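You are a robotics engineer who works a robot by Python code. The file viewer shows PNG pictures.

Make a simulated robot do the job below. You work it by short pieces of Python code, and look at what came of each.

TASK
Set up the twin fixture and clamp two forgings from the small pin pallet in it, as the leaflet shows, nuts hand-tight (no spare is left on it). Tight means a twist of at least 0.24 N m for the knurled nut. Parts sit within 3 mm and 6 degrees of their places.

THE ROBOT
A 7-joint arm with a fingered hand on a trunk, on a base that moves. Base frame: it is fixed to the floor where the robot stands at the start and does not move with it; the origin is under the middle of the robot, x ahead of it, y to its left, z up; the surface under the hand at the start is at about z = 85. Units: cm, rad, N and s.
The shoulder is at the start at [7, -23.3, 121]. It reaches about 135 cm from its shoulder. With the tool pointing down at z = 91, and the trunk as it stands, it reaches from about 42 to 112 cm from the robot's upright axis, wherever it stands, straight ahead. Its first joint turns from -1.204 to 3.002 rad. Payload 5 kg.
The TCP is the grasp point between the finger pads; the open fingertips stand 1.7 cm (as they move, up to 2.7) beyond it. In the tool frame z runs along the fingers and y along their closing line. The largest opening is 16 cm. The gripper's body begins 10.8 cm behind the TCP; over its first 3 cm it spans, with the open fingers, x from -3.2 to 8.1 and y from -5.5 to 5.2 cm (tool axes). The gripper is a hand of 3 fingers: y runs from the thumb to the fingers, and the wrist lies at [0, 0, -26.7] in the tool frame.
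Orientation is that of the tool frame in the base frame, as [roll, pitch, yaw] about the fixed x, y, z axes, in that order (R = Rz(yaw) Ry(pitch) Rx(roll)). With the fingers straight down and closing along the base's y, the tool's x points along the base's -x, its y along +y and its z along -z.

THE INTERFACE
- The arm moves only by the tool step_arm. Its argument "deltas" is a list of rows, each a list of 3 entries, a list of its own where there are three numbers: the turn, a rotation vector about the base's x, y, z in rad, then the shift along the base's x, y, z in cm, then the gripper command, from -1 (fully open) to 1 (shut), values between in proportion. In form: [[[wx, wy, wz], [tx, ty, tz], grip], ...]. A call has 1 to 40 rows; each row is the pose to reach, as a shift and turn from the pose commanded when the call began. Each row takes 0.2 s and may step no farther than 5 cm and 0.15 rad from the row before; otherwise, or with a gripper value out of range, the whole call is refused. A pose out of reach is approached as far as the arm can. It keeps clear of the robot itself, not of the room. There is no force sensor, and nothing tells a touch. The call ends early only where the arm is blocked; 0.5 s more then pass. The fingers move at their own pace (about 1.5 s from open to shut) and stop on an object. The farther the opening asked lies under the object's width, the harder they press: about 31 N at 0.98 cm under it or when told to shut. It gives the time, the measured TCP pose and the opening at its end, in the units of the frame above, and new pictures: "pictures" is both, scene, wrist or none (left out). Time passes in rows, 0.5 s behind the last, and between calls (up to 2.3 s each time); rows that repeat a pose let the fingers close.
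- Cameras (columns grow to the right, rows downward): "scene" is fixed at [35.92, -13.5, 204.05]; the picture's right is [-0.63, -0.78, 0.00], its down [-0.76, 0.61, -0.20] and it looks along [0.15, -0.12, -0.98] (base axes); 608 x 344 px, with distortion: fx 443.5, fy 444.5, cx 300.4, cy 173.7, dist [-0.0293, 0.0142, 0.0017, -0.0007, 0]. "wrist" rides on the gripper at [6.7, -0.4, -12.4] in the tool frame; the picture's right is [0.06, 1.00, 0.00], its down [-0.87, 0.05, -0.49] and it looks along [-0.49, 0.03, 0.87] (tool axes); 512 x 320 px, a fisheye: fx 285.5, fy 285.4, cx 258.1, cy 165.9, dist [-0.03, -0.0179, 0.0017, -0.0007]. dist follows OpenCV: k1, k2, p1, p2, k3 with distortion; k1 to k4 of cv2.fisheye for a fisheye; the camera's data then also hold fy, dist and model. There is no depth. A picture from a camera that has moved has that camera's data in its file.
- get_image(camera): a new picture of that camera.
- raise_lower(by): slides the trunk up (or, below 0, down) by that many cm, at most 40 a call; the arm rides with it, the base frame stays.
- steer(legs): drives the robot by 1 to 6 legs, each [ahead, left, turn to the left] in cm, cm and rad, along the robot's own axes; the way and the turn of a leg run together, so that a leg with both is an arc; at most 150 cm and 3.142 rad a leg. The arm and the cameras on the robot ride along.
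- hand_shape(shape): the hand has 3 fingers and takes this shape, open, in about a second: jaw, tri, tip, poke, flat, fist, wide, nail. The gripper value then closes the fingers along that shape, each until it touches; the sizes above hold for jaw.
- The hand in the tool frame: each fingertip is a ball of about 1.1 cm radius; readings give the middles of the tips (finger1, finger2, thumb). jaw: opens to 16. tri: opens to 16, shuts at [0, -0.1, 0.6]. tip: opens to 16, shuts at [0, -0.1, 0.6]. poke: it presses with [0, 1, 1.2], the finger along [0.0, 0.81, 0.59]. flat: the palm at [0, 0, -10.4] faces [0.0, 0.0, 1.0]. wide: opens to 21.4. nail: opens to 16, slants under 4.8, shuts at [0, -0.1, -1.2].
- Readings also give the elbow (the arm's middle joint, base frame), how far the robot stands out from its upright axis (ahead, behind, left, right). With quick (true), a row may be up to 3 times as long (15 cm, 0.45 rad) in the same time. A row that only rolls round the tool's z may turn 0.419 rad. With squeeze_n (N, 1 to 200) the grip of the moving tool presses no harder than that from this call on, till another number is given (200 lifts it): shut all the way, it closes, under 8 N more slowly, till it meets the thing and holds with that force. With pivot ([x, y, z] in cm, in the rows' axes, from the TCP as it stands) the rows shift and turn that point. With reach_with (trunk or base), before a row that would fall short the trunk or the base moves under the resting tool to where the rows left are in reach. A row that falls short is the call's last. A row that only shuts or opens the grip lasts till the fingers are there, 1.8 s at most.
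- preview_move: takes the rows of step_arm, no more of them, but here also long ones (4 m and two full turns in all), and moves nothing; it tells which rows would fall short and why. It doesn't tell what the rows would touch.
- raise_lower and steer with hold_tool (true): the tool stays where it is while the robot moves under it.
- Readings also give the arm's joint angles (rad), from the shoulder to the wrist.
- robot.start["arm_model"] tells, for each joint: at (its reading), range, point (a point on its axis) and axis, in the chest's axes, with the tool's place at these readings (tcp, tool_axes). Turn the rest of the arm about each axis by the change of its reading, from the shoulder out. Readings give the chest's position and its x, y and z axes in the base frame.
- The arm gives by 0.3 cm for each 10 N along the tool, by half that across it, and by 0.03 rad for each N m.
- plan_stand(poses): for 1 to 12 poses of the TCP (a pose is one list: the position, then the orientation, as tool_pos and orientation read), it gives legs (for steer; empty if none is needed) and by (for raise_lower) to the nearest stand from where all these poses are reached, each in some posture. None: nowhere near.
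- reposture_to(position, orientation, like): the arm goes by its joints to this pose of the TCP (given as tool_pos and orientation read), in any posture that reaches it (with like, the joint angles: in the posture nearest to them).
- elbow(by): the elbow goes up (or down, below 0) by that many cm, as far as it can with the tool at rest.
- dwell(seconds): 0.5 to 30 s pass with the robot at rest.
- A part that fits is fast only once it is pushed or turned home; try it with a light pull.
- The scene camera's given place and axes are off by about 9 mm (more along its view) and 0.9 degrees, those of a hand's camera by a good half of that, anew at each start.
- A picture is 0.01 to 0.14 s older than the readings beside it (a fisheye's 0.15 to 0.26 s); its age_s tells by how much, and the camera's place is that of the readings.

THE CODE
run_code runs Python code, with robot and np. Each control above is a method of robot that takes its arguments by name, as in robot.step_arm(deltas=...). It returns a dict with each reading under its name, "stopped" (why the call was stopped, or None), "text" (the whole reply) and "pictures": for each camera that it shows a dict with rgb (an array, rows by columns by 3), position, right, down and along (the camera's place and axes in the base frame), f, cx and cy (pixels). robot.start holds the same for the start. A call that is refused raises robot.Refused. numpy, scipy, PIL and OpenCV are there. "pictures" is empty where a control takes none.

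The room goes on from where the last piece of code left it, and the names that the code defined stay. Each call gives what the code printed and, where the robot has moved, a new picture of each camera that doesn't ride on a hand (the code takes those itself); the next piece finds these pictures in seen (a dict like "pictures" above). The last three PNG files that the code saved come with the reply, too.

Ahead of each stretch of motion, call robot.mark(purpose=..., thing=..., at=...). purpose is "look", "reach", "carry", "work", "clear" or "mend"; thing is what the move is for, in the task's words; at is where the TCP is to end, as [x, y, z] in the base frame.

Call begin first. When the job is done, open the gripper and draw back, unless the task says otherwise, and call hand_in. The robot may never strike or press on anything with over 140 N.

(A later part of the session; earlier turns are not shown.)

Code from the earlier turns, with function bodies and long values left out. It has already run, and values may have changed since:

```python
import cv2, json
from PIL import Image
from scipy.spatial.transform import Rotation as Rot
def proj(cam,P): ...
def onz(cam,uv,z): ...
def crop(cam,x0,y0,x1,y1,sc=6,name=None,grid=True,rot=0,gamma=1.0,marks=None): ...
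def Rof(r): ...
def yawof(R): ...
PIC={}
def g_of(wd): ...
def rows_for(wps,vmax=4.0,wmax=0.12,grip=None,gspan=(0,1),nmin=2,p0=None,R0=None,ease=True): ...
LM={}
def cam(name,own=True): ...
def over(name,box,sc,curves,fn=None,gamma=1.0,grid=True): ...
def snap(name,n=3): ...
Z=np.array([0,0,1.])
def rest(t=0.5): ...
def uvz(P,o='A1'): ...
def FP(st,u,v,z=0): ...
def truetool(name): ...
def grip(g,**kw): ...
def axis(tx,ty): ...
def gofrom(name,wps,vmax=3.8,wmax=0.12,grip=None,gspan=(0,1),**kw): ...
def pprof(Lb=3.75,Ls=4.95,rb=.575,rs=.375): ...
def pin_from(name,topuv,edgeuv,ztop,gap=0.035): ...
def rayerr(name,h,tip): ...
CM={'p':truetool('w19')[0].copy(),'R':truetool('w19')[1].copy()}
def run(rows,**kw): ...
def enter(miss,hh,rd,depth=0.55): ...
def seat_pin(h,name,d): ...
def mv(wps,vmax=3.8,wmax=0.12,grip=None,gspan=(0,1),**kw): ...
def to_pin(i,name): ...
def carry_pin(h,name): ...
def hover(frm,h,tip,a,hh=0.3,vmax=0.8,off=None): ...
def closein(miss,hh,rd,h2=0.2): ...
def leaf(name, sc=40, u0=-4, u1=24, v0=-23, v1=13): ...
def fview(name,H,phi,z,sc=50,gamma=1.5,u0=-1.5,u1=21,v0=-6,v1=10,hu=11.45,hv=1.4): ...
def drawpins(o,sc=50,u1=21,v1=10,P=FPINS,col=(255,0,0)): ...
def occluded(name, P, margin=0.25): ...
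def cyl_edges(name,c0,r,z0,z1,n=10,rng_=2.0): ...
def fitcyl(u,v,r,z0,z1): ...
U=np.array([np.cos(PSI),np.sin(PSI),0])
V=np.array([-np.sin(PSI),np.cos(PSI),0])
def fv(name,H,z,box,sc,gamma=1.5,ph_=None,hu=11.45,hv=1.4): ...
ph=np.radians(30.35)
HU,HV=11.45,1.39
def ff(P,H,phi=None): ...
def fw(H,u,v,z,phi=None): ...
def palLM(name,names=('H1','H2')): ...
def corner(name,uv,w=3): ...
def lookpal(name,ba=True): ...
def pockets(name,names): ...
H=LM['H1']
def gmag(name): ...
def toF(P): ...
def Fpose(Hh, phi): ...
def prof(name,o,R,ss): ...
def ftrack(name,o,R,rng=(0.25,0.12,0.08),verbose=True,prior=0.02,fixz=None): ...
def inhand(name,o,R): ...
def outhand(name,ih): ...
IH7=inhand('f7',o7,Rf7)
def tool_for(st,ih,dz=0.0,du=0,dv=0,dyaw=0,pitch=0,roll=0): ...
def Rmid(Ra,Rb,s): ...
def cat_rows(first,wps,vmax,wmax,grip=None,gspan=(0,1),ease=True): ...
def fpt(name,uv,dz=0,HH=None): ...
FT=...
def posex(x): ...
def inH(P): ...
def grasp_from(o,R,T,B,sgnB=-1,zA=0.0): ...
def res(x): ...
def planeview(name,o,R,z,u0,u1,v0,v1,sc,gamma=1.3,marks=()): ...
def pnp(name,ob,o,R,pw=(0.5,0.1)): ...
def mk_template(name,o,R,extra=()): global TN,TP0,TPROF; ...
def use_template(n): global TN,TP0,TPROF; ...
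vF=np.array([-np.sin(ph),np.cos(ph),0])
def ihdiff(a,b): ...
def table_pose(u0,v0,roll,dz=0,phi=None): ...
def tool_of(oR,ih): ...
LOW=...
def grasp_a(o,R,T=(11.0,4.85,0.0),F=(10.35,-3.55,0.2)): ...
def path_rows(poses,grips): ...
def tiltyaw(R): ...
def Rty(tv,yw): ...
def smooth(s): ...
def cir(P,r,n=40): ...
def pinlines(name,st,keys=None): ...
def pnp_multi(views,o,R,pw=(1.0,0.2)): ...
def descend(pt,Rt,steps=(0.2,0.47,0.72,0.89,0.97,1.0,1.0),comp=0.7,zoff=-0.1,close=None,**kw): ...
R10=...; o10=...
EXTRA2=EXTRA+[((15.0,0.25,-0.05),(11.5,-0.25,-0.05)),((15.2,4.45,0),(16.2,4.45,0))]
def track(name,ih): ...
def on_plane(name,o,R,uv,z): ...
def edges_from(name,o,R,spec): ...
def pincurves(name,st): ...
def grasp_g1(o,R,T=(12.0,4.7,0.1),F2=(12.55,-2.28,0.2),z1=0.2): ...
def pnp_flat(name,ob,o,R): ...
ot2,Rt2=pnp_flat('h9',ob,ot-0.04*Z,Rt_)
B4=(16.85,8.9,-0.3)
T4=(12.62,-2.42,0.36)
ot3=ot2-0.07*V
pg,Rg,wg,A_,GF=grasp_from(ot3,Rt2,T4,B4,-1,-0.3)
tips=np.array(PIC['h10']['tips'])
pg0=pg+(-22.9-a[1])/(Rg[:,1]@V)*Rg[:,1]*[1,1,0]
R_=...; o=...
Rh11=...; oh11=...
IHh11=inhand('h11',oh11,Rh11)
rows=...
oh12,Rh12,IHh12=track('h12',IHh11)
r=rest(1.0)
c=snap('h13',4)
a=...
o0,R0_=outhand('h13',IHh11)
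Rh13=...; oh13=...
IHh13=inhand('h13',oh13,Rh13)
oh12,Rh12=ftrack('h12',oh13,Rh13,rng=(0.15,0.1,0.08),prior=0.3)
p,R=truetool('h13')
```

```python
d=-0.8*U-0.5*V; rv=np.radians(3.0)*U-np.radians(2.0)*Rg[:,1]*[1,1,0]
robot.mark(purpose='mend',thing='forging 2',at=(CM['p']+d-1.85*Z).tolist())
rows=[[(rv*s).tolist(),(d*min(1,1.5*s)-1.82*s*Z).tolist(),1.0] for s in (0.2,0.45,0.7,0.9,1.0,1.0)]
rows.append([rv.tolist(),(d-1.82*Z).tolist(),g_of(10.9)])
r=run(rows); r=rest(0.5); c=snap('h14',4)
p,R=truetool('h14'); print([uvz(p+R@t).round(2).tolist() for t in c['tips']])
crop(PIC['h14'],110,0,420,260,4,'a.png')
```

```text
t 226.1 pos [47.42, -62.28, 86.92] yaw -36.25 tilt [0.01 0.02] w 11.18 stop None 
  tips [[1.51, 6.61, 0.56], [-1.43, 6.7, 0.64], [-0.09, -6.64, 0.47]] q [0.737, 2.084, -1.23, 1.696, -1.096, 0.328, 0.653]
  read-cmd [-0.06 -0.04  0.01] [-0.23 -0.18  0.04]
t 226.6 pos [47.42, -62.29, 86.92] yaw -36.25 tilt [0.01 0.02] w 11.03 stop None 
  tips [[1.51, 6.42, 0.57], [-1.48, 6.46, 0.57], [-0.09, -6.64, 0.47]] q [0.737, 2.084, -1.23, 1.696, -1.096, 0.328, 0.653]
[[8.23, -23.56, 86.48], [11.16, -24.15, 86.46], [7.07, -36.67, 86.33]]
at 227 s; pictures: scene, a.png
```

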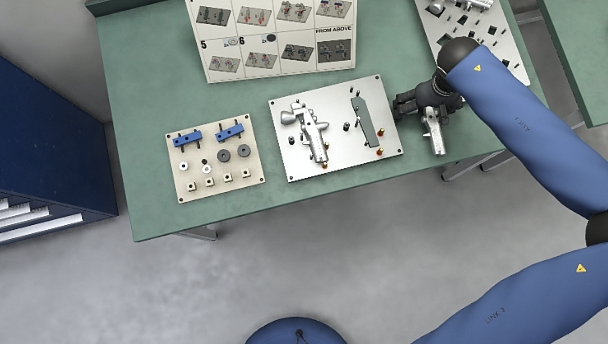

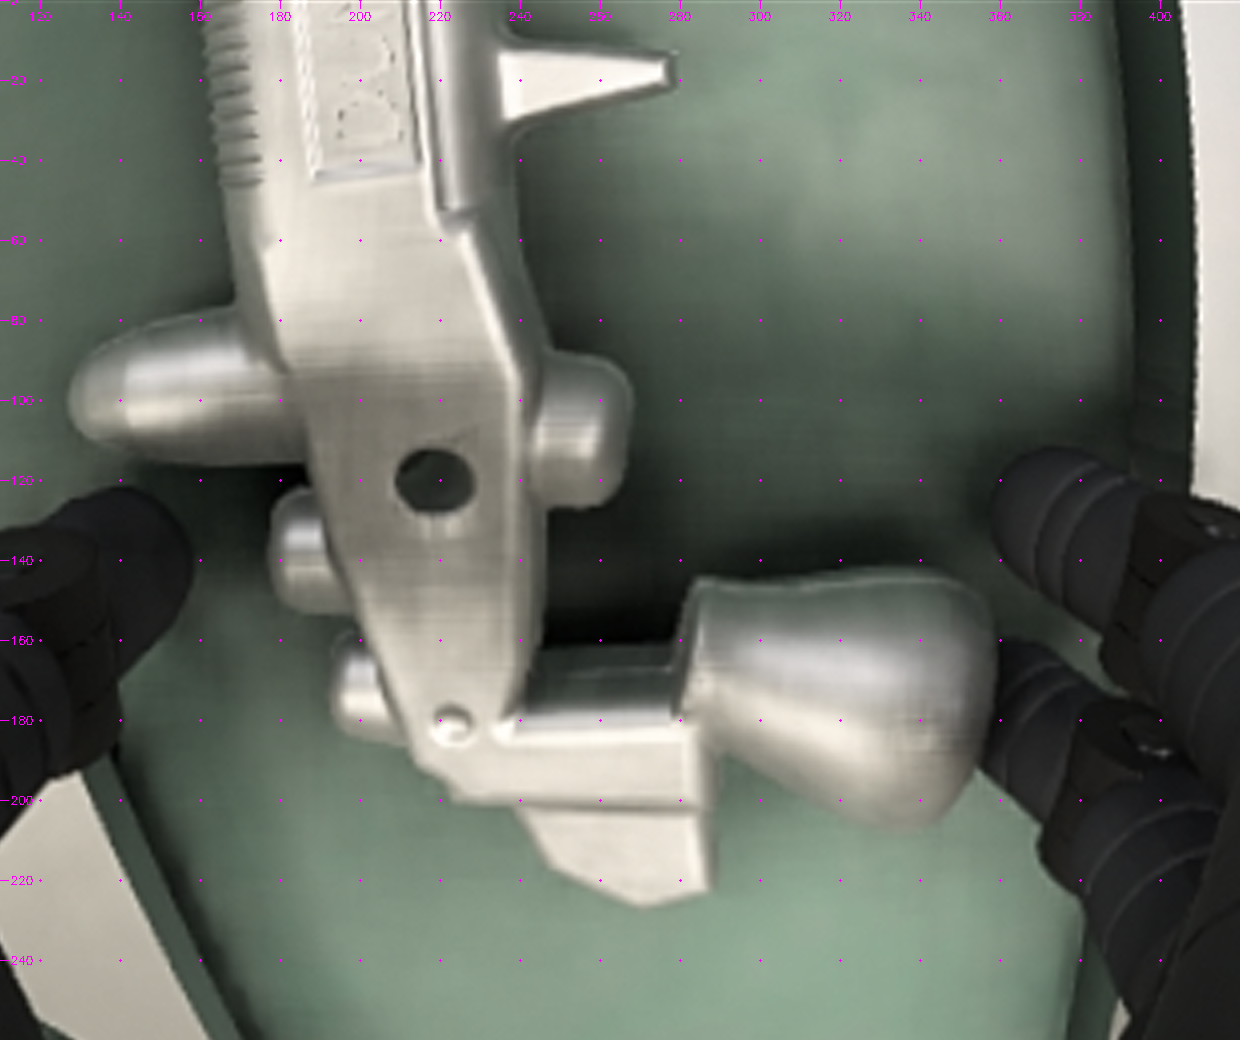

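```python
ob={'hole':(218.5,120),'dimple':(223,181),'plR':(188.7,44.5),'plL':(213.5,42),'blk':(284,200.5),'finL':(286.5,222.5),'notch':(236.5,179)}
ot4,Rt4=pnp_flat('h14',ob,ot3,Rt2); print(uvz(ot4+Rt4@[HU,HV,0]),np.degrees(Rot.from_matrix(Rt4).as_euler('xyz')))
p,R=truetool('h14'); print('tips now',[(Rt4.T@(p+R@t-ot4)+[0,0,1.1]).round(2).tolist() for t in PIC['h14']['tips']])
pg,Rg,wg,A_,GF=grasp_from(ot4,Rt4,(12.6,-2.42,0.33),(14.55,9.45,-0.3),-1,-0.42); print(A_.round(2),wg,np.degrees(yawof(Rg)),np.degrees(Rg[:2,2]),uvz(pg),uvz(p))
for w in (wg,11): print([uvz(pg+Rg@np.array(t)).round(2).tolist() for t in ([1.5,1.03+w/2,.6],[-1.5,1.03+w/2,.6],[0,-1.14-w/2,.5])])
print('A at boss',(Rt4.T@(pg+Rg@np.array([1.5,1.1,.6])-ot4)+[0,0,1.1]).round(2),uvz(pg+Rg@np.array([1.5,1.1,.6])))
```

```text
rms 0.75 [-0.46 -0.01] -5.92
[  6.23 -31.63  87.29] [  4.29  -0.52 -28.98]
tips now [[12.76, 9.51, -0.34], [15.73, 9.17, -0.35], [12.69, -3.62, 0.5]]
[11.55  9.56 -0.42] 9.7814141402731 -31.11524098814065 [ 3.03 -0.11] [  7.78 -29.48  86.9 ] [  8.37 -30.17  86.92]
[[7.04, -23.41, 86.38], [10.01, -23.78, 86.52], [7.08, -35.46, 86.25]]
[[7.11, -22.81, 86.4], [10.09, -23.17, 86.54], [7.0, -36.06, 86.23]]
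A at boss [11.37  4.75 -0.18] [  6.46 -28.19  86.26]
at 227 s; pictures: none, as the robot has not moved
```

```python
pg,Rg,wg,A_,GF=grasp_from(ot4,Rt4,(12.6,-2.42,0.35),(14.55,9.45,-0.2),-1,-0.26)
robot.mark(purpose='mend',thing='forging 2',at=pg.tolist())
d=pg-p; rv=Rot.from_matrix(Rg@R.T).as_rotvec()
rows=[[(rv*s).tolist(),(d*s).tolist(),g_of(10.9-0.4*s)] for s in (0.35,0.75,1.0,1.0)]+[[rv.tolist(),d.tolist(),1.0]]
r=run(rows,squeeze_n=200); r=rest(1.0); c=snap('h15',4)
p,R=truetool('h15'); print('tips',[(Rt4.T@(p+R@t-ot4)+[0,0,1.1]).round(2).tolist() for t in c['tips']])
over('h15',np.array([110,0,420,260]),4,[(proj(cam('h15'),k[None]@Rt4.T+ot4),1) for k in list(FT.values())],'a.png')
```

```text
t 228.5 pos [47.04, -61.31, 87.09] yaw -31.49 tilt [0.04 0.02] w 9.29 stop None 
  tips [[1.46, 5.06, 0.69], [-1.49, 5.99, 0.72], [0.04, -6.16, 0.58]] q [0.764, 2.11, -1.255, 1.737, -1.058, 0.321, 0.588]
  read-cmd [-0.19  0.08  0.13] [ 0.08 -0.23 -0.34]
t 229.5 pos [47.04, -61.31, 87.09] yaw -31.49 tilt [0.04 0.02] w 8.44 stop None 
  tips [[1.66, 3.45, 0.7], [-1.45, 5.88, 0.74], [0.0, -6.17, 0.48]] q [0.764, 2.11, -1.255, 1.737, -1.058, 0.321, 0.588]
tips [[11.15, 7.17, -0.13], [14.36, 9.46, -0.2], [12.38, -2.5, 0.46]]
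at 230 s; pictures: scene, a.png
```

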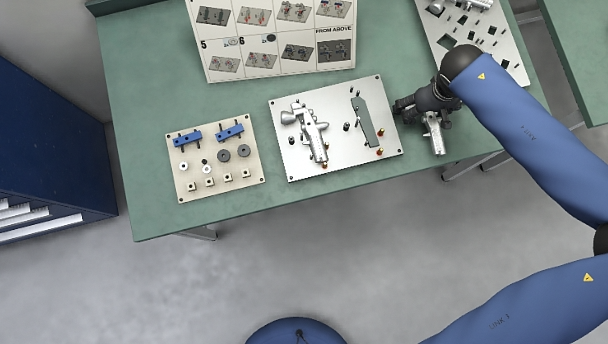

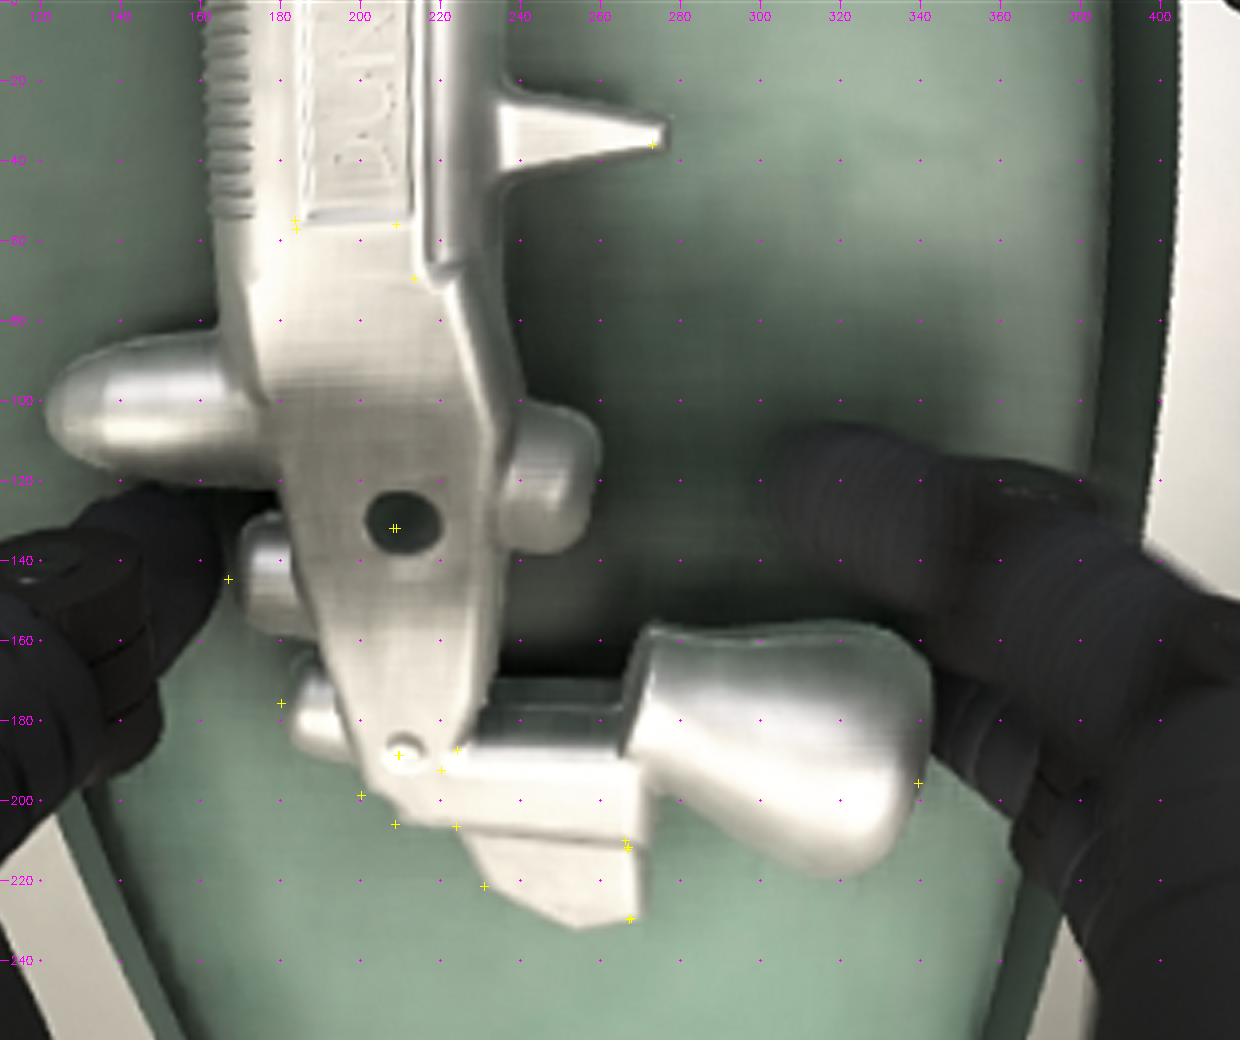

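```python
r=rest(1.8); t1=np.array(r['fingertips']); r=rest(0.6); c=snap('h16',4)
p,R=truetool('h16'); print('tips',[(Rt4.T@(p+R@t-ot4)+[0,0,1.1]).round(2).tolist() for t in c['tips']])
over('h16',np.array([110,0,420,260]),4,[(proj(cam('h16'),k[None]@Rt4.T+ot4),1) for k in list(FT.values())],'a.png')
```

```text
t 233.0 pos [47.03, -61.32, 87.06] yaw -31.50 tilt [0.04 0.02] w 6.48 stop None 
  tips [[1.45, 0.69, 0.62], [-1.52, 5.73, 0.59], [0.02, -5.56, 0.56]] q [0.764, 2.11, -1.255, 1.735, -1.058, 0.323, 0.588]
t 233.6 pos [47.03, -61.32, 87.06] yaw -31.50 tilt [0.04 0.02] w 6.48 stop None 
  tips [[1.45, 0.69, 0.62], [-1.52, 5.73, 0.59], [0.02, -5.56, 0.56]] q [0.764, 2.11, -1.257, 1.735, -1.058, 0.323, 0.588]
tips [[11.23, 4.39, 0.02], [14.42, 9.29, -0.07], [12.38, -1.91, 0.32]]
at 234 s; pictures: scene, a.png
```

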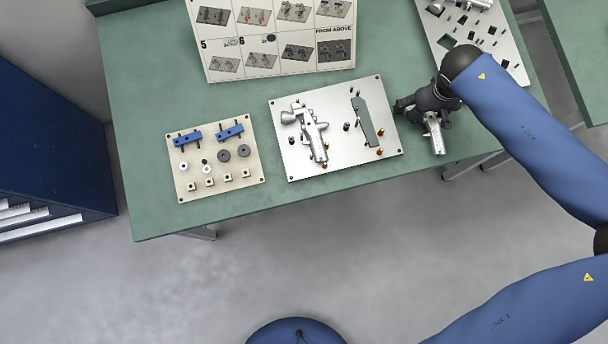

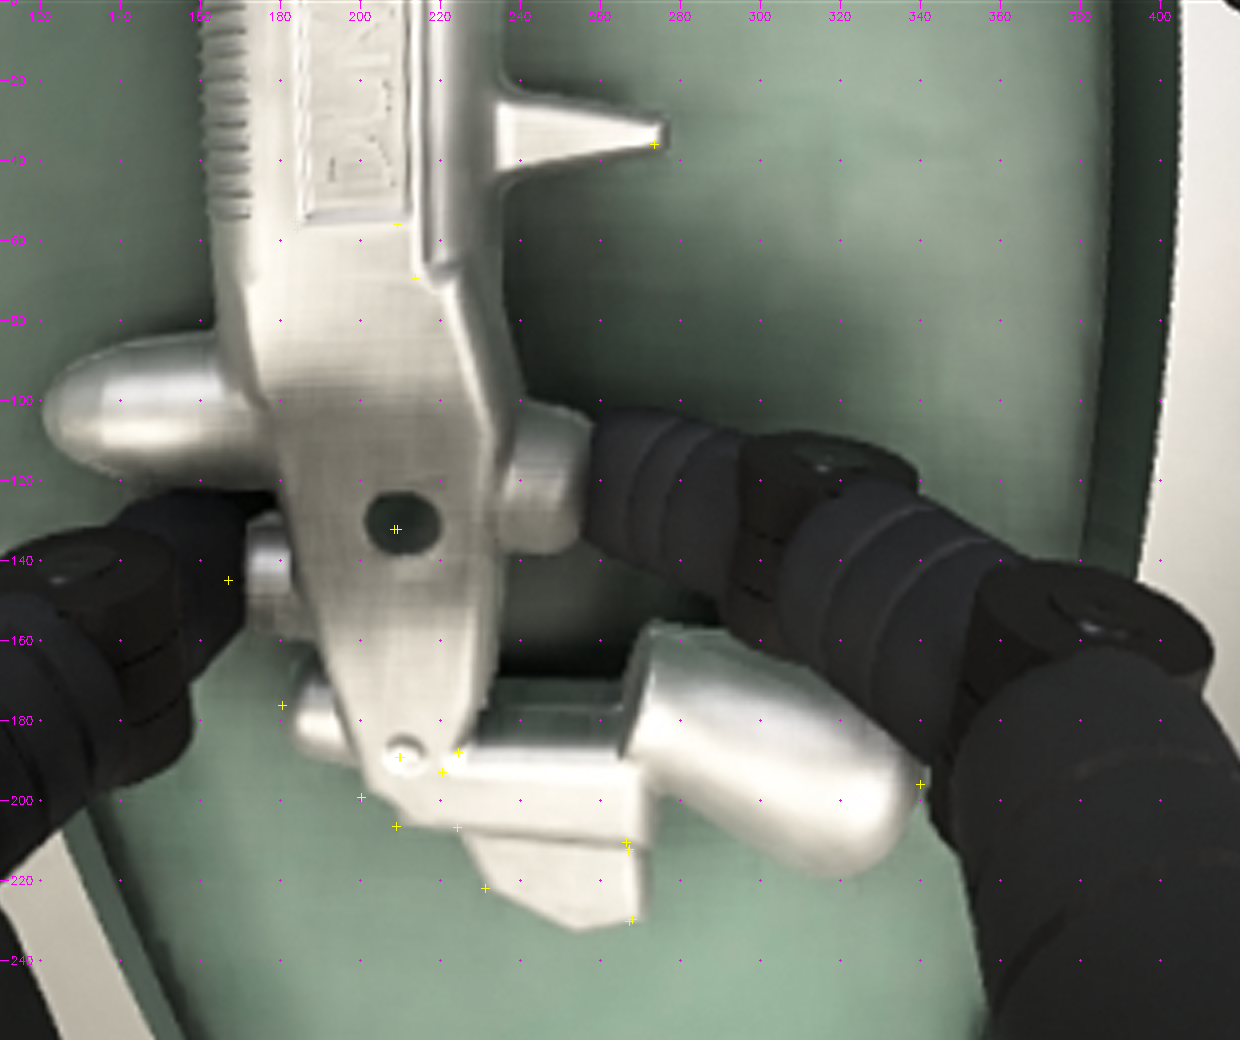

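```python
oh16,Rh16=pnp_flat('h16',{'hole':(210.5,130.7),'dimple':(210.7,188.3),'plR':(186.5,55.5),'plL':(212,55),'blk':(267.5,211),'finL':(268.5,229.5),'notch':(223.5,188)},ot4,Rt4)
mk_template('h16',oh16,Rh16,EXTRA2); IHh16=inhand('h16',oh16,Rh16)
robot.mark(purpose='carry',thing='forging 2',at=(CM['p']+2.2*Z).tolist())
rows=[[((np.radians(-3.5)*Rh16[:,0]+np.radians(2.5)*Rh16[:,1])*s**1.5).tolist(),(2.2*s*Z).tolist(),1.0] for s in (0.1,0.28,0.5,0.72,0.9,1.0)]
r=run(rows); r=rest(0.5); c=snap('h17',4)
oh17,Rh17,IHh17=track('h17',IHh16); ihdiff(IHh16,IHh17); print((LOW@Rh17.T+oh17)[:,2].round(2))
r=rest(1.0); c=snap('h18',4)
oh18,Rh18,IHh18=track('h18',IHh17); ihdiff(IHh17,IHh18)
p,R=truetool('h18'); print('tips in forging frame',[(Rh18.T@(p+R@t-oh18)+[0,0,1.1]).round(2).tolist() for t in c['tips']])
a=over('h18',np.array([120,0,370,240]),3.4,[(proj(cam('h18'),k[None]@Rh18.T+oh18),1) for k in list(FT.values())],gamma=1.0)
Image.fromarray(np.hstack([crop(PIC['h17'],120,0,370,240,3.4),a])).save('a.png')
```

```text
rms 0.69 [-0.02  0.1 ] -0.5
template 135
t 235.1 pos [47.29, -61.36, 89.14] yaw -31.01 tilt [-0.03 -0.02] w 6.4 stop None 
  tips [[1.49, 0.68, 0.71], [-1.52, 5.73, 0.59], [0.0, -5.49, 0.54]] q [0.696, 2.1, -1.159, 1.726, -1.154, 0.314, 0.585]
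  read-cmd [ 0.06  0.03 -0.02] [-0.24 -0.22  0.02]
t 235.6 pos [47.3, -61.36, 89.13] yaw -31.01 tilt [-0.03 -0.02] w 6.4 stop None 
  tips [[1.49, 0.68, 0.71], [-1.52, 5.73, 0.59], [0.0, -5.49, 0.54]] q [0.695, 2.1, -1.159, 1.726, -1.154, 0.314, 0.585]
h17 n 127 / 135 rms 0.32 hole [ 45.12 -62.64  89.49] roll,pitch,yaw [  0.41  -0.97 -28.88]
turn in hand [-0.05 -2.71 -0.06] com shift [0.01 0.04 0.13]
[87.1  87.15 87.22 87.73 87.36 88.02 86.64 87.39]
t 236.6 pos [47.3, -61.36, 89.13] yaw -31.01 tilt [-0.03 -0.02] w 6.4 stop None 
  tips [[1.49, 0.68, 0.71], [-1.52, 5.73, 0.59], [0.0, -5.49, 0.54]] q [0.695, 2.1, -1.159, 1.726, -1.154, 0.314, 0.585]
h18 n 128 / 135 rms 0.32 hole [ 45.12 -62.64  89.48] roll,pitch,yaw [  0.4   -1.   -28.88]
turn in hand [ 0.01 -0.04  0.  ] com shift [-0.  0.  0.]
tips in forging frame [[11.25, 4.27, 0.02], [14.44, 9.21, -0.13], [12.52, -1.94, 0.36]]
at 237 s; pictures: scene, a.png
```

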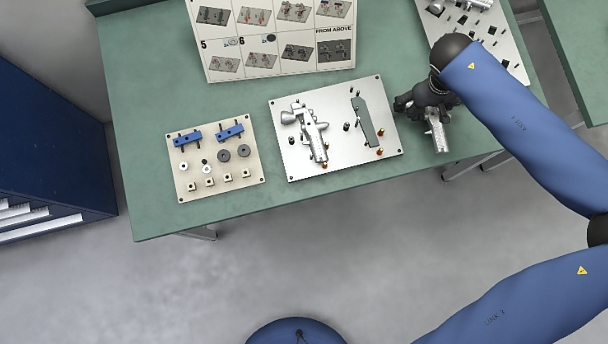

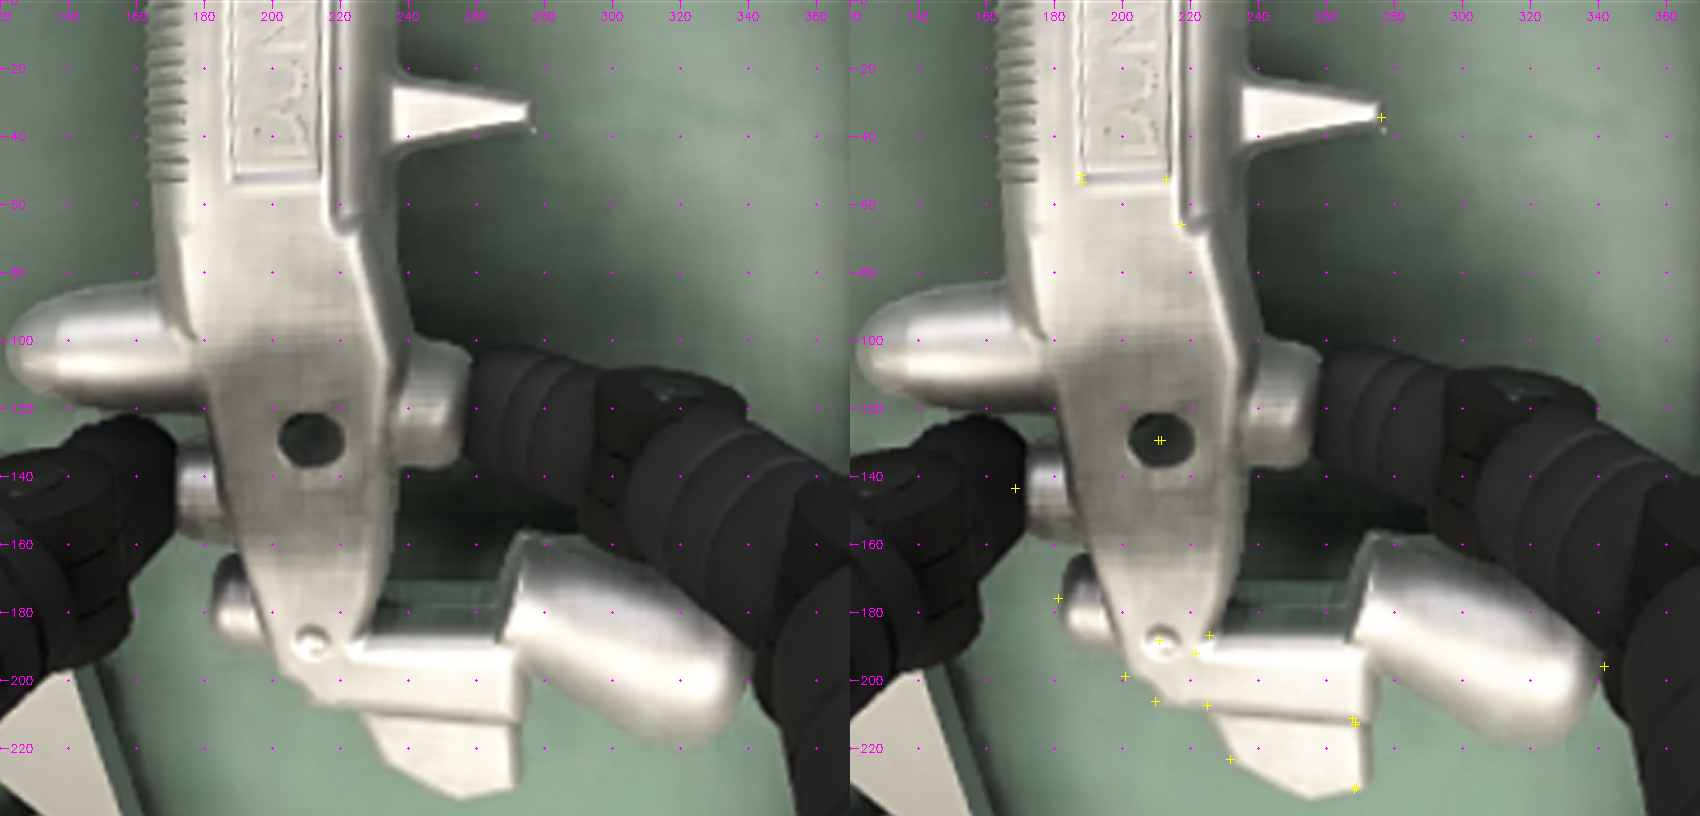

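```python
use_template('f7'); o,R_=oh18,Rh18
for rg in ((0.15,0.1),(0.1,0.08)): o,R_=ftrack('h18',o,R_,rng=rg,prior=0.3)
ihdiff(IHh18,inhand('h18',o,R_))
mk_template('h18',oh18,Rh18,EXTRA2); IH=IHh18
pB,RB=tool_for('B',IH,dyaw=np.radians(0.3)); print(uvz(pB),np.degrees(yawof(RB)),np.degrees(RB[:2,2]))
p0,R0=CM['p'].copy(),CM['R'].copy(); q0=uvz(p0); qB=uvz(pB); zc=pB[2]+4.5
wps=[(FP('A',q0[0]+0.8,q0[1]+0.3,q0[2]+3.0),Rmid(R0,RB,.3)),(FP('A',q0[0]+2.8,q0[1]+3.5,zc),Rmid(R0,RB,.8)),(FP('A',qB[0]-0.1,qB[1]-8,zc+0.2),RB),(FP('A',qB[0],qB[1]-1.2,zc-0.1),RB),(pB+3.4*Z,RB)]
rows=rows_for(wps,1.7,0.05,None,(0,1),p0=p0,R0=R0); print(len(rows))
for rv,d,g in rows:
    Rt=Rot.from_rotvec(rv).as_matrix()@R0; P=(LOW@IH[1].T+IH[0])@Rt.T+p0+d
    print(uvz(p0+d,'B1').round(1),'bulb',uvz(P[6],'B1').round(1),'shank',P[1,2].round(1),'A',uvz(p0+d+Rt@PIC['h18']['tips'][0],'B1').round(1))
```

```text
h18 n 96 / 107 rms 0.54 hole [ 45.15 -62.69  89.27] roll,pitch,yaw [ -2.88  -4.43 -27.61]
h18 n 93 / 107 rms 0.50 hole [ 45.15 -62.69  89.28] roll,pitch,yaw [ -3.12  -4.5  -27.57]
turn in hand [ 3.36 -3.69 -0.99] com shift [-0.12 -0.11  0.33]
template 135
[ 12.75 -11.66  89.87] -25.975793873103793 [-2.54 -1.  ]
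16
[  7.9 -14.2  89.7] bulb [ 10.7 -10.6  87.2] shank 87.8 A [  6.5 -13.4  89. ]
[  8.2 -14.1  91. ] bulb [ 11.  -10.5  88.5] shank 89.1 A [  6.7 -13.3  90.3]
[  8.8 -13.8  92.5] bulb [ 11.5 -10.2  90. ] shank 90.6 A [  7.3 -13.   91.8]
[  9.5 -12.8  93.5] bulb [12.2 -9.1 91. ] shank 91.6 A [  8.  -12.   92.8]
[ 10.2 -11.5  94.2] bulb [12.8 -7.8 91.6] shank 92.3 A [  8.7 -10.8  93.5]
[ 10.9 -10.1  94.4] bulb [13.5 -6.4 91.9] shank 92.6 A [ 9.4 -9.3 93.7]
[11.5 -8.6 94.5] bulb [14.1 -4.9 91.9] shank 92.7 A [10.  -7.9 93.8]
[12.  -7.1 94.5] bulb [14.6 -3.3 92. ] shank 92.7 A [10.5 -6.3 93.9]
[12.4 -5.5 94.6] bulb [15.  -1.7 92. ] shank 92.8 A [10.9 -4.8 93.9]
[12.7 -3.9 94.6] bulb [15.2 -0.2 92. ] shank 92.8 A [11.2 -3.2 93.9]
[12.8 -2.3 94.5] bulb [15.3  1.5 92. ] shank 92.7 A [11.3 -1.6 93.9]
[12.8 -0.7 94.5] bulb [15.3  3.1 91.9] shank 92.7 A [11.3  0.  93.8]
[12.7  0.9 94.4] bulb [15.3  4.7 91.8] shank 92.6 A [11.3  1.6 93.7]
[12.7  2.5 94.2] bulb [15.3  6.3 91.7] shank 92.4 A [11.2  3.2 93.5]
[12.7  3.3 93.6] bulb [15.3  7.  91. ] shank 91.8 A [11.2  4.  92.9]
[12.7  3.6 93.3] bulb [15.3  7.3 90.7] shank 91.5 A [11.2  4.3 92.6]
at 237 s; pictures: none, as the robot has not moved
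```

```python
def pv(name,o,R,z):
    im=planeview(name,o,R,z,4.5,19.5,-2,6,62,gamma=1.5)
    for v in (0.38,1.55): cv2.line(im,(int((6-v)*62),0),(int((6-v)*62),im.shape[0]),(0,255,255),1)
    return im
Image.fromarray(np.hstack([pv('h18',oh18,Rh18,0),pv('g10',o10,R10,0),pv('f4',*Fpose(H-0.1*vF,ph),0)])).save('a.png')
```

```text
at 237 s; pictures: a.png
```

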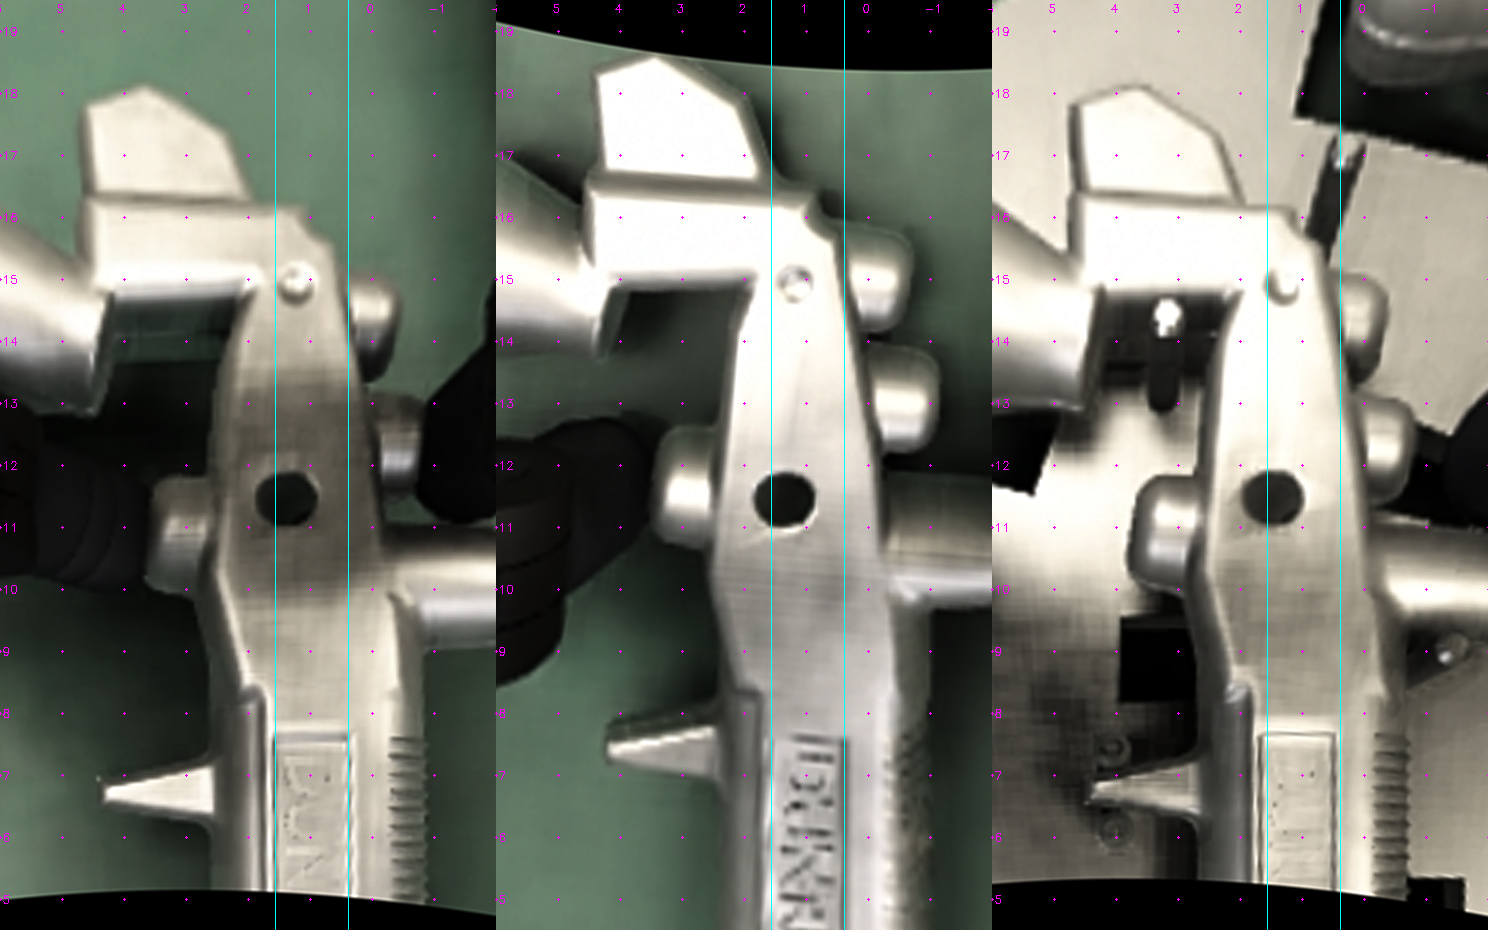

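```python
pB,RB=tool_for('B',IH,dyaw=np.radians(0.1),du=-0.03)
wps=[(FP('A',q0[0]+0.8,q0[1]+0.3,q0[2]+3.0),Rmid(R0,RB,.3)),(FP('A',q0[0]+2.8,q0[1]+3.5,zc),Rmid(R0,RB,.8)),(FP('A',qB[0]-0.1,qB[1]-8,zc+0.2),RB),(FP('A',qB[0],qB[1]-1.2,zc-0.1),RB),(pB+3.4*Z,RB)]
robot.mark(purpose='carry',thing='forging 2',at=pB.tolist())
r=mv(wps,1.7,0.05); r=rest(0.5); c=snap('h19',5)
oh19,Rh19,IHh19=track('h19',IH); ihdiff(IH,IHh19); print(uvz(oh19+Rh19@[HU,HV,0],'B1'))
over('h19',np.array([120,0,380,260]),4,pincurves('h19','B'),'b.png')
Image.fromarray(cv2.resize(c['rgb'],None,fx=2.5,fy=2.5,interpolation=cv2.INTER_CUBIC)).save('a.png')
```

```text
t 240.2 pos [59.02, -47.09, 93.1] yaw -26.34 tilt [-0.04 -0.01] w 6.4 stop None 
  tips [[1.49, 0.68, 0.71], [-1.52, 5.73, 0.59], [0.0, -5.49, 0.54]] q [0.337, 2.035, -0.677, 1.833, -1.208, 0.337, 0.805]
  read-cmd [ 0.04  0.1  -0.17] [ 0.13 -0.33 -0.16]
t 240.7 pos [59.0, -47.07, 93.11] yaw -26.28 tilt [-0.04 -0.02] w 6.4 stop None 
  tips [[1.49, 0.68, 0.71], [-1.52, 5.73, 0.59], [0.0, -5.49, 0.54]] q [0.333, 2.035, -0.674, 1.834, -1.211, 0.335, 0.806]
h19 n 131 / 135 rms 0.34 hole [ 56.94 -48.55  93.43] roll,pitch,yaw [ -0.55  -1.36 -23.91]
turn in hand [ 0.48 -1.09 -0.2 ] com shift [-0.03 -0.03  0.1 ]
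[11.4   1.49 93.43]
at 241 s; pictures: scene, b.png, a.png
```

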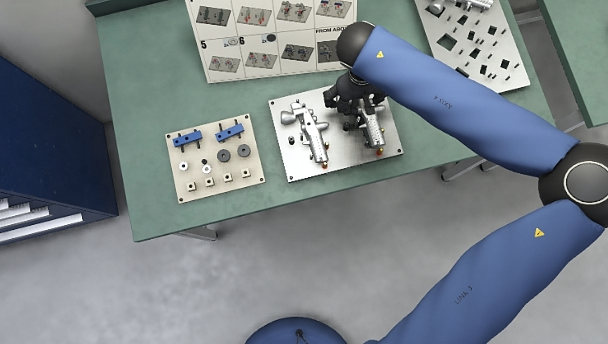

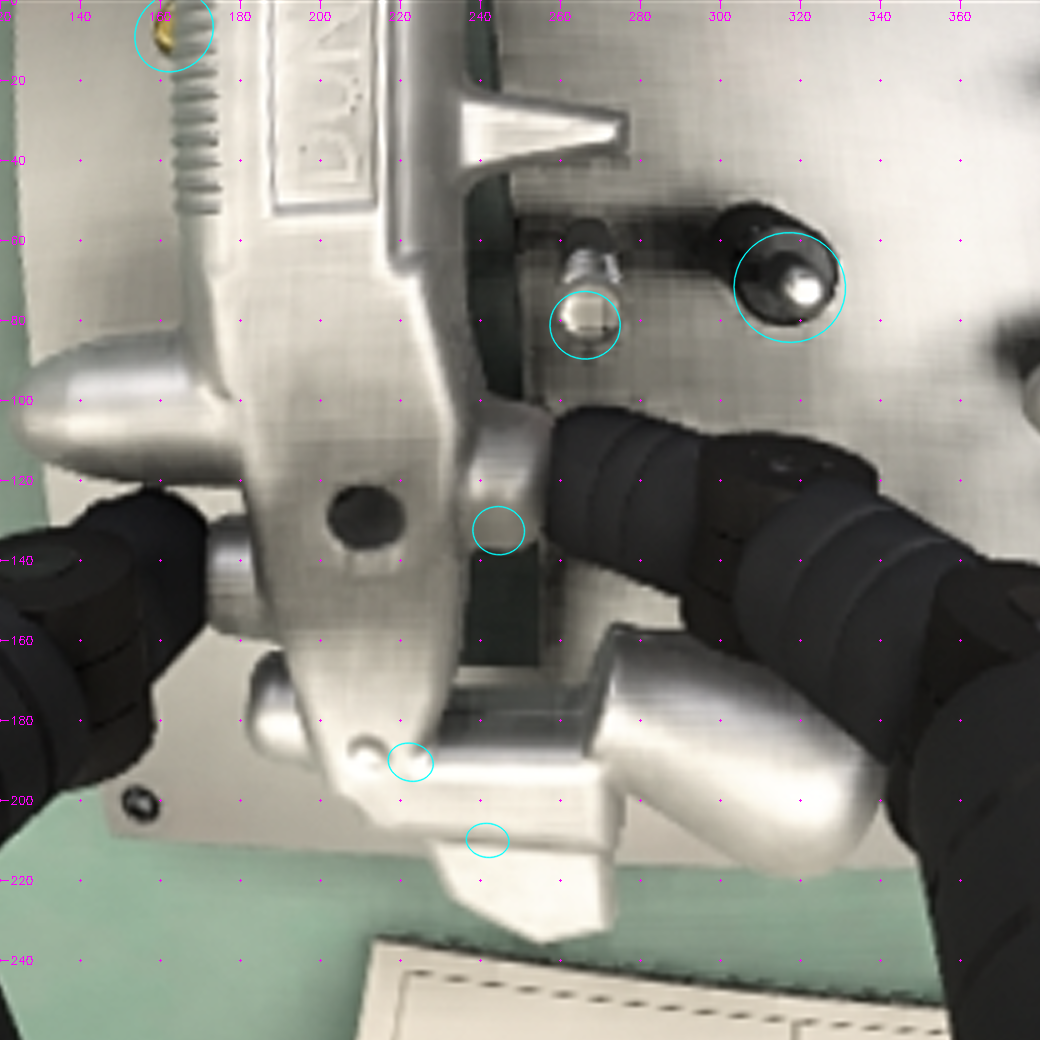

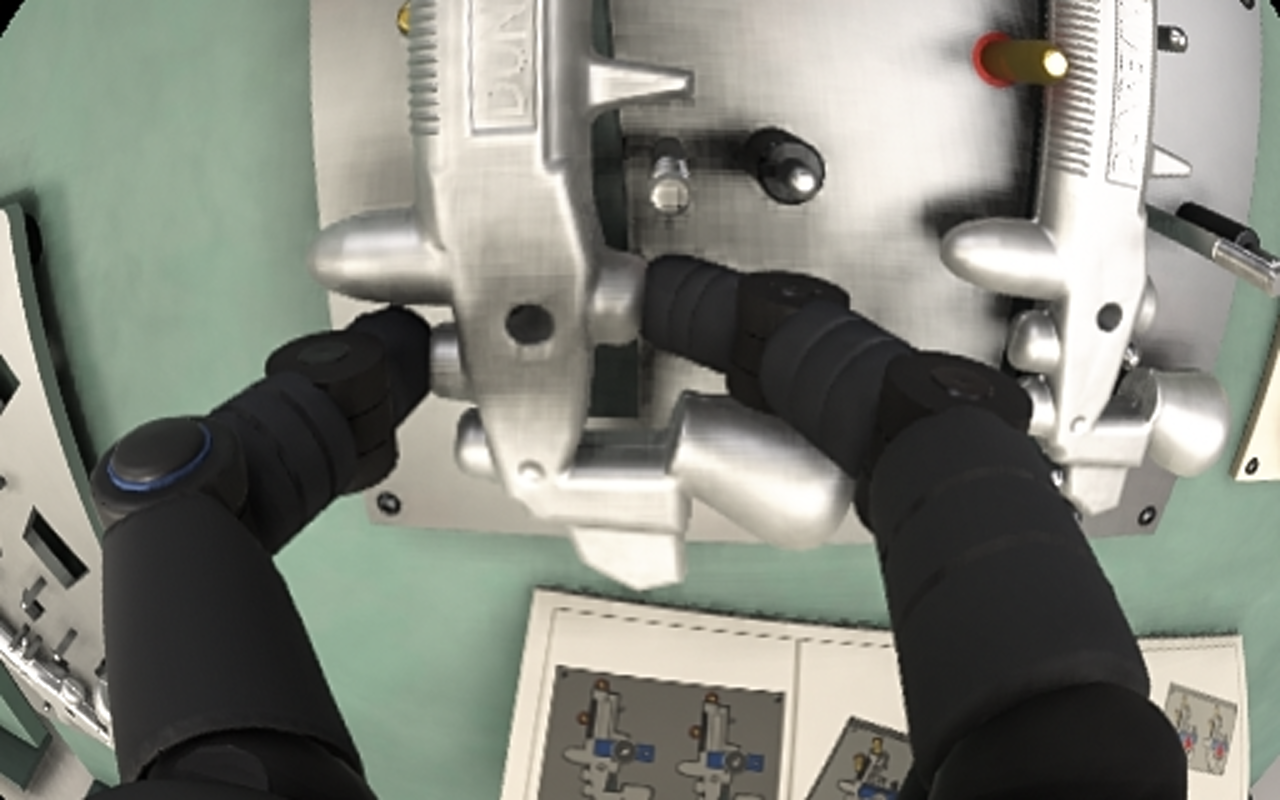

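```python
c19=cam('h19')
a=over('h19',np.array([135,180,175,220]),12,[proj(c19,LM['FfR'][None]),proj(c19,cir(LM['FfR'],0.45))])
b=over('h19',np.array([440,185,480,225]),12,[proj(c19,LM['FfL'][None]),proj(c19,cir(LM['FfL'],0.45))])
d_=over('h19',np.array([385,5,435,45]),12,[proj(c19,cir(LM['A2'],0.9)),proj(c19,FP('A',5.02,-1.72,90.8)[None])])
Image.fromarray(np.hstack([a,b,d_])).save('a.png')
print(uvz(onz(c19,np.array([[267.5,78.5]]),94.45)[0],'B1'),uvz(onz(c19,np.array([[316,69.5]]),90.85)[0],'B1'),uvz(onz(c19,np.array([[321,72]]),92.0)[0],'B1'))
```

```text
[ 8.61  4.18 94.45] [ 8.59  6.85 90.85] [ 8.54  6.92 92.  ]
at 241 s; pictures: a.png
```

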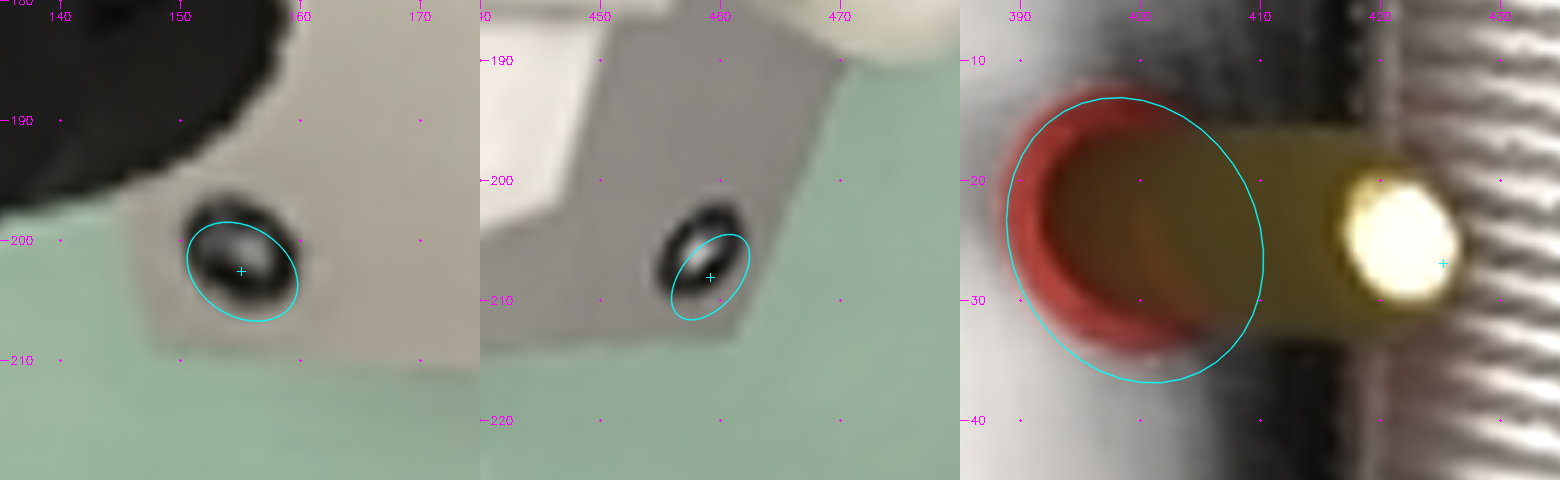

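```python
robot.mark(purpose='carry',thing='forging 2',at=pB.tolist())
d=-0.11*U-0.12*V; rv=np.radians(1.0)*V+np.radians(0.3)*U
rows=[[(rv*min(1,4*s)).tolist(),(d*min(1,4*s)-2.1*s*Z).tolist(),1.0] for s in (0.06,0.2,0.38,0.55,0.71,0.86,1.0)]
r=run(rows); r=rest(0.5); c=snap('h20',5)
oh20,Rh20,IHh20=track('h20',IHh19); ihdiff(IHh19,IHh20); print(uvz(oh20+Rh20@[HU,HV,0],'B1'))
over('h20',np.array([120,0,380,260]),4,pincurves('h20','B'),'b.png')
```

```text
t 242.4 pos [58.88, -47.23, 91.23] yaw -26.15 tilt [-0.05 -0.01] w 6.4 stop None 
  tips [[1.49, 0.68, 0.71], [-1.52, 5.73, 0.59], [0.0, -5.49, 0.54]] q [0.33, 2.016, -0.696, 1.826, -1.196, 0.326, 0.801]
  read-cmd [0.05 0.03 0.06] [-0.2  -0.53  0.01]
t 243.0 pos [58.89, -47.23, 91.24] yaw -26.15 tilt [-0.05 -0.01] w 6.4 stop None 
  tips [[1.49, 0.68, 0.71], [-1.52, 5.73, 0.59], [0.0, -5.49, 0.54]] q [0.33, 2.016, -0.696, 1.826, -1.196, 0.326, 0.801]
h20 n 126 / 135 rms 0.28 hole [ 56.83 -48.71  91.6 ] roll,pitch,yaw [  0.52   0.06 -23.93]
turn in hand [-0.67  0.72  0.06] com shift [ 0.03  0.02 -0.07]
[11.36  1.31 91.6 ]
at 243 s; pictures: scene, b.png
```

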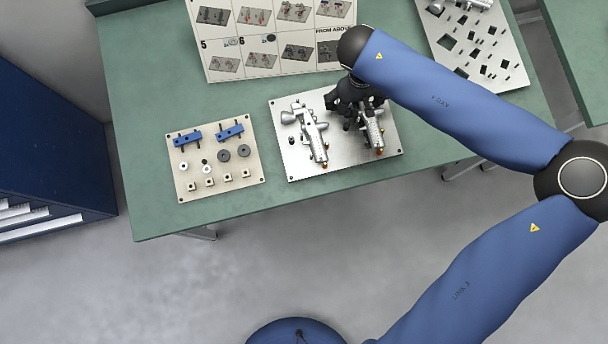

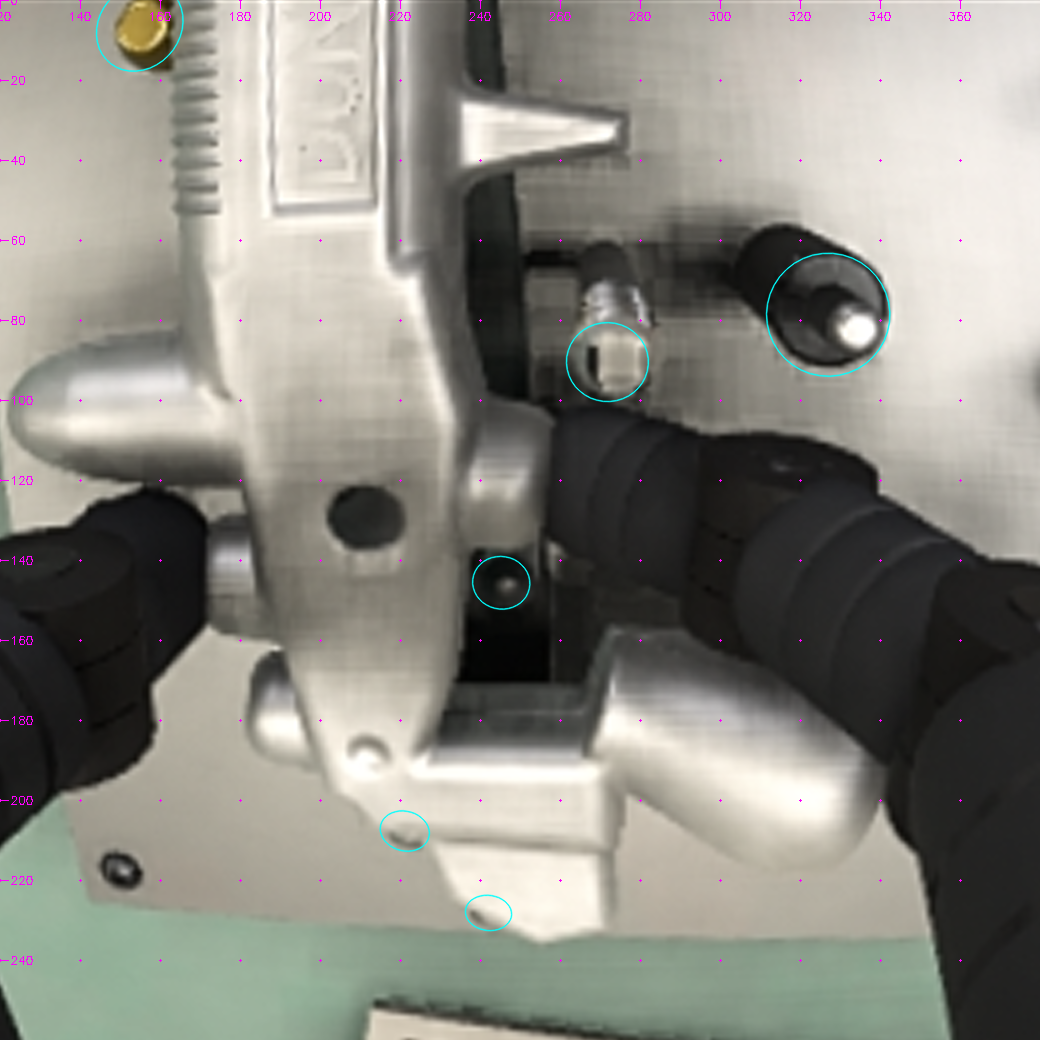

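```python
d=0.02*U+0.12*V
rows=[[[0,0,0],(d*min(1,5*s)-1.5*s*Z).tolist(),1.0] for s in (0.1,0.28,0.48,0.68,0.86,1.0)]
r=run(rows); r=rest(0.5); c=snap('h21',5)
oh21,Rh21,IHh21=track('h21',IHh20); ihdiff(IHh20,IHh21); print(uvz(oh21+Rh21@[HU,HV,0],'B1'))
over('h21',np.array([120,0,380,270]),4,pincurves('h21','B'),'b.png')
```

```text
t 244.4 pos [58.93, -47.15, 89.85] yaw -26.14 tilt [-0.05 -0.01] w 6.44 stop None 
  tips [[1.49, 0.68, 0.71], [-1.52, 5.73, 0.59], [0.05, -5.6, 0.54]] q [0.325, 2.0, -0.703, 1.824, -1.185, 0.307, 0.806]
  read-cmd [0.04 0.01 0.18] [-0.2  -0.4   0.01]
t 244.9 pos [58.93, -47.16, 89.85] yaw -26.25 tilt [-0.06 -0.01] w 6.4 stop None 
  tips [[1.49, 0.68, 0.71], [-1.52, 5.73, 0.59], [0.05, -5.6, 0.54]] q [0.319, 1.997, -0.698, 1.817, -1.19, 0.316, 0.801]
h21 n 126 / 135 rms 0.34 hole [ 56.85 -48.64  90.26] roll,pitch,yaw [  0.07   0.2  -23.85]
turn in hand [ 0.4  -0.29 -0.17] com shift [ 0.01 -0.03 -0.03]
[11.36  1.37 90.26]
at 245 s; pictures: scene, b.png
```

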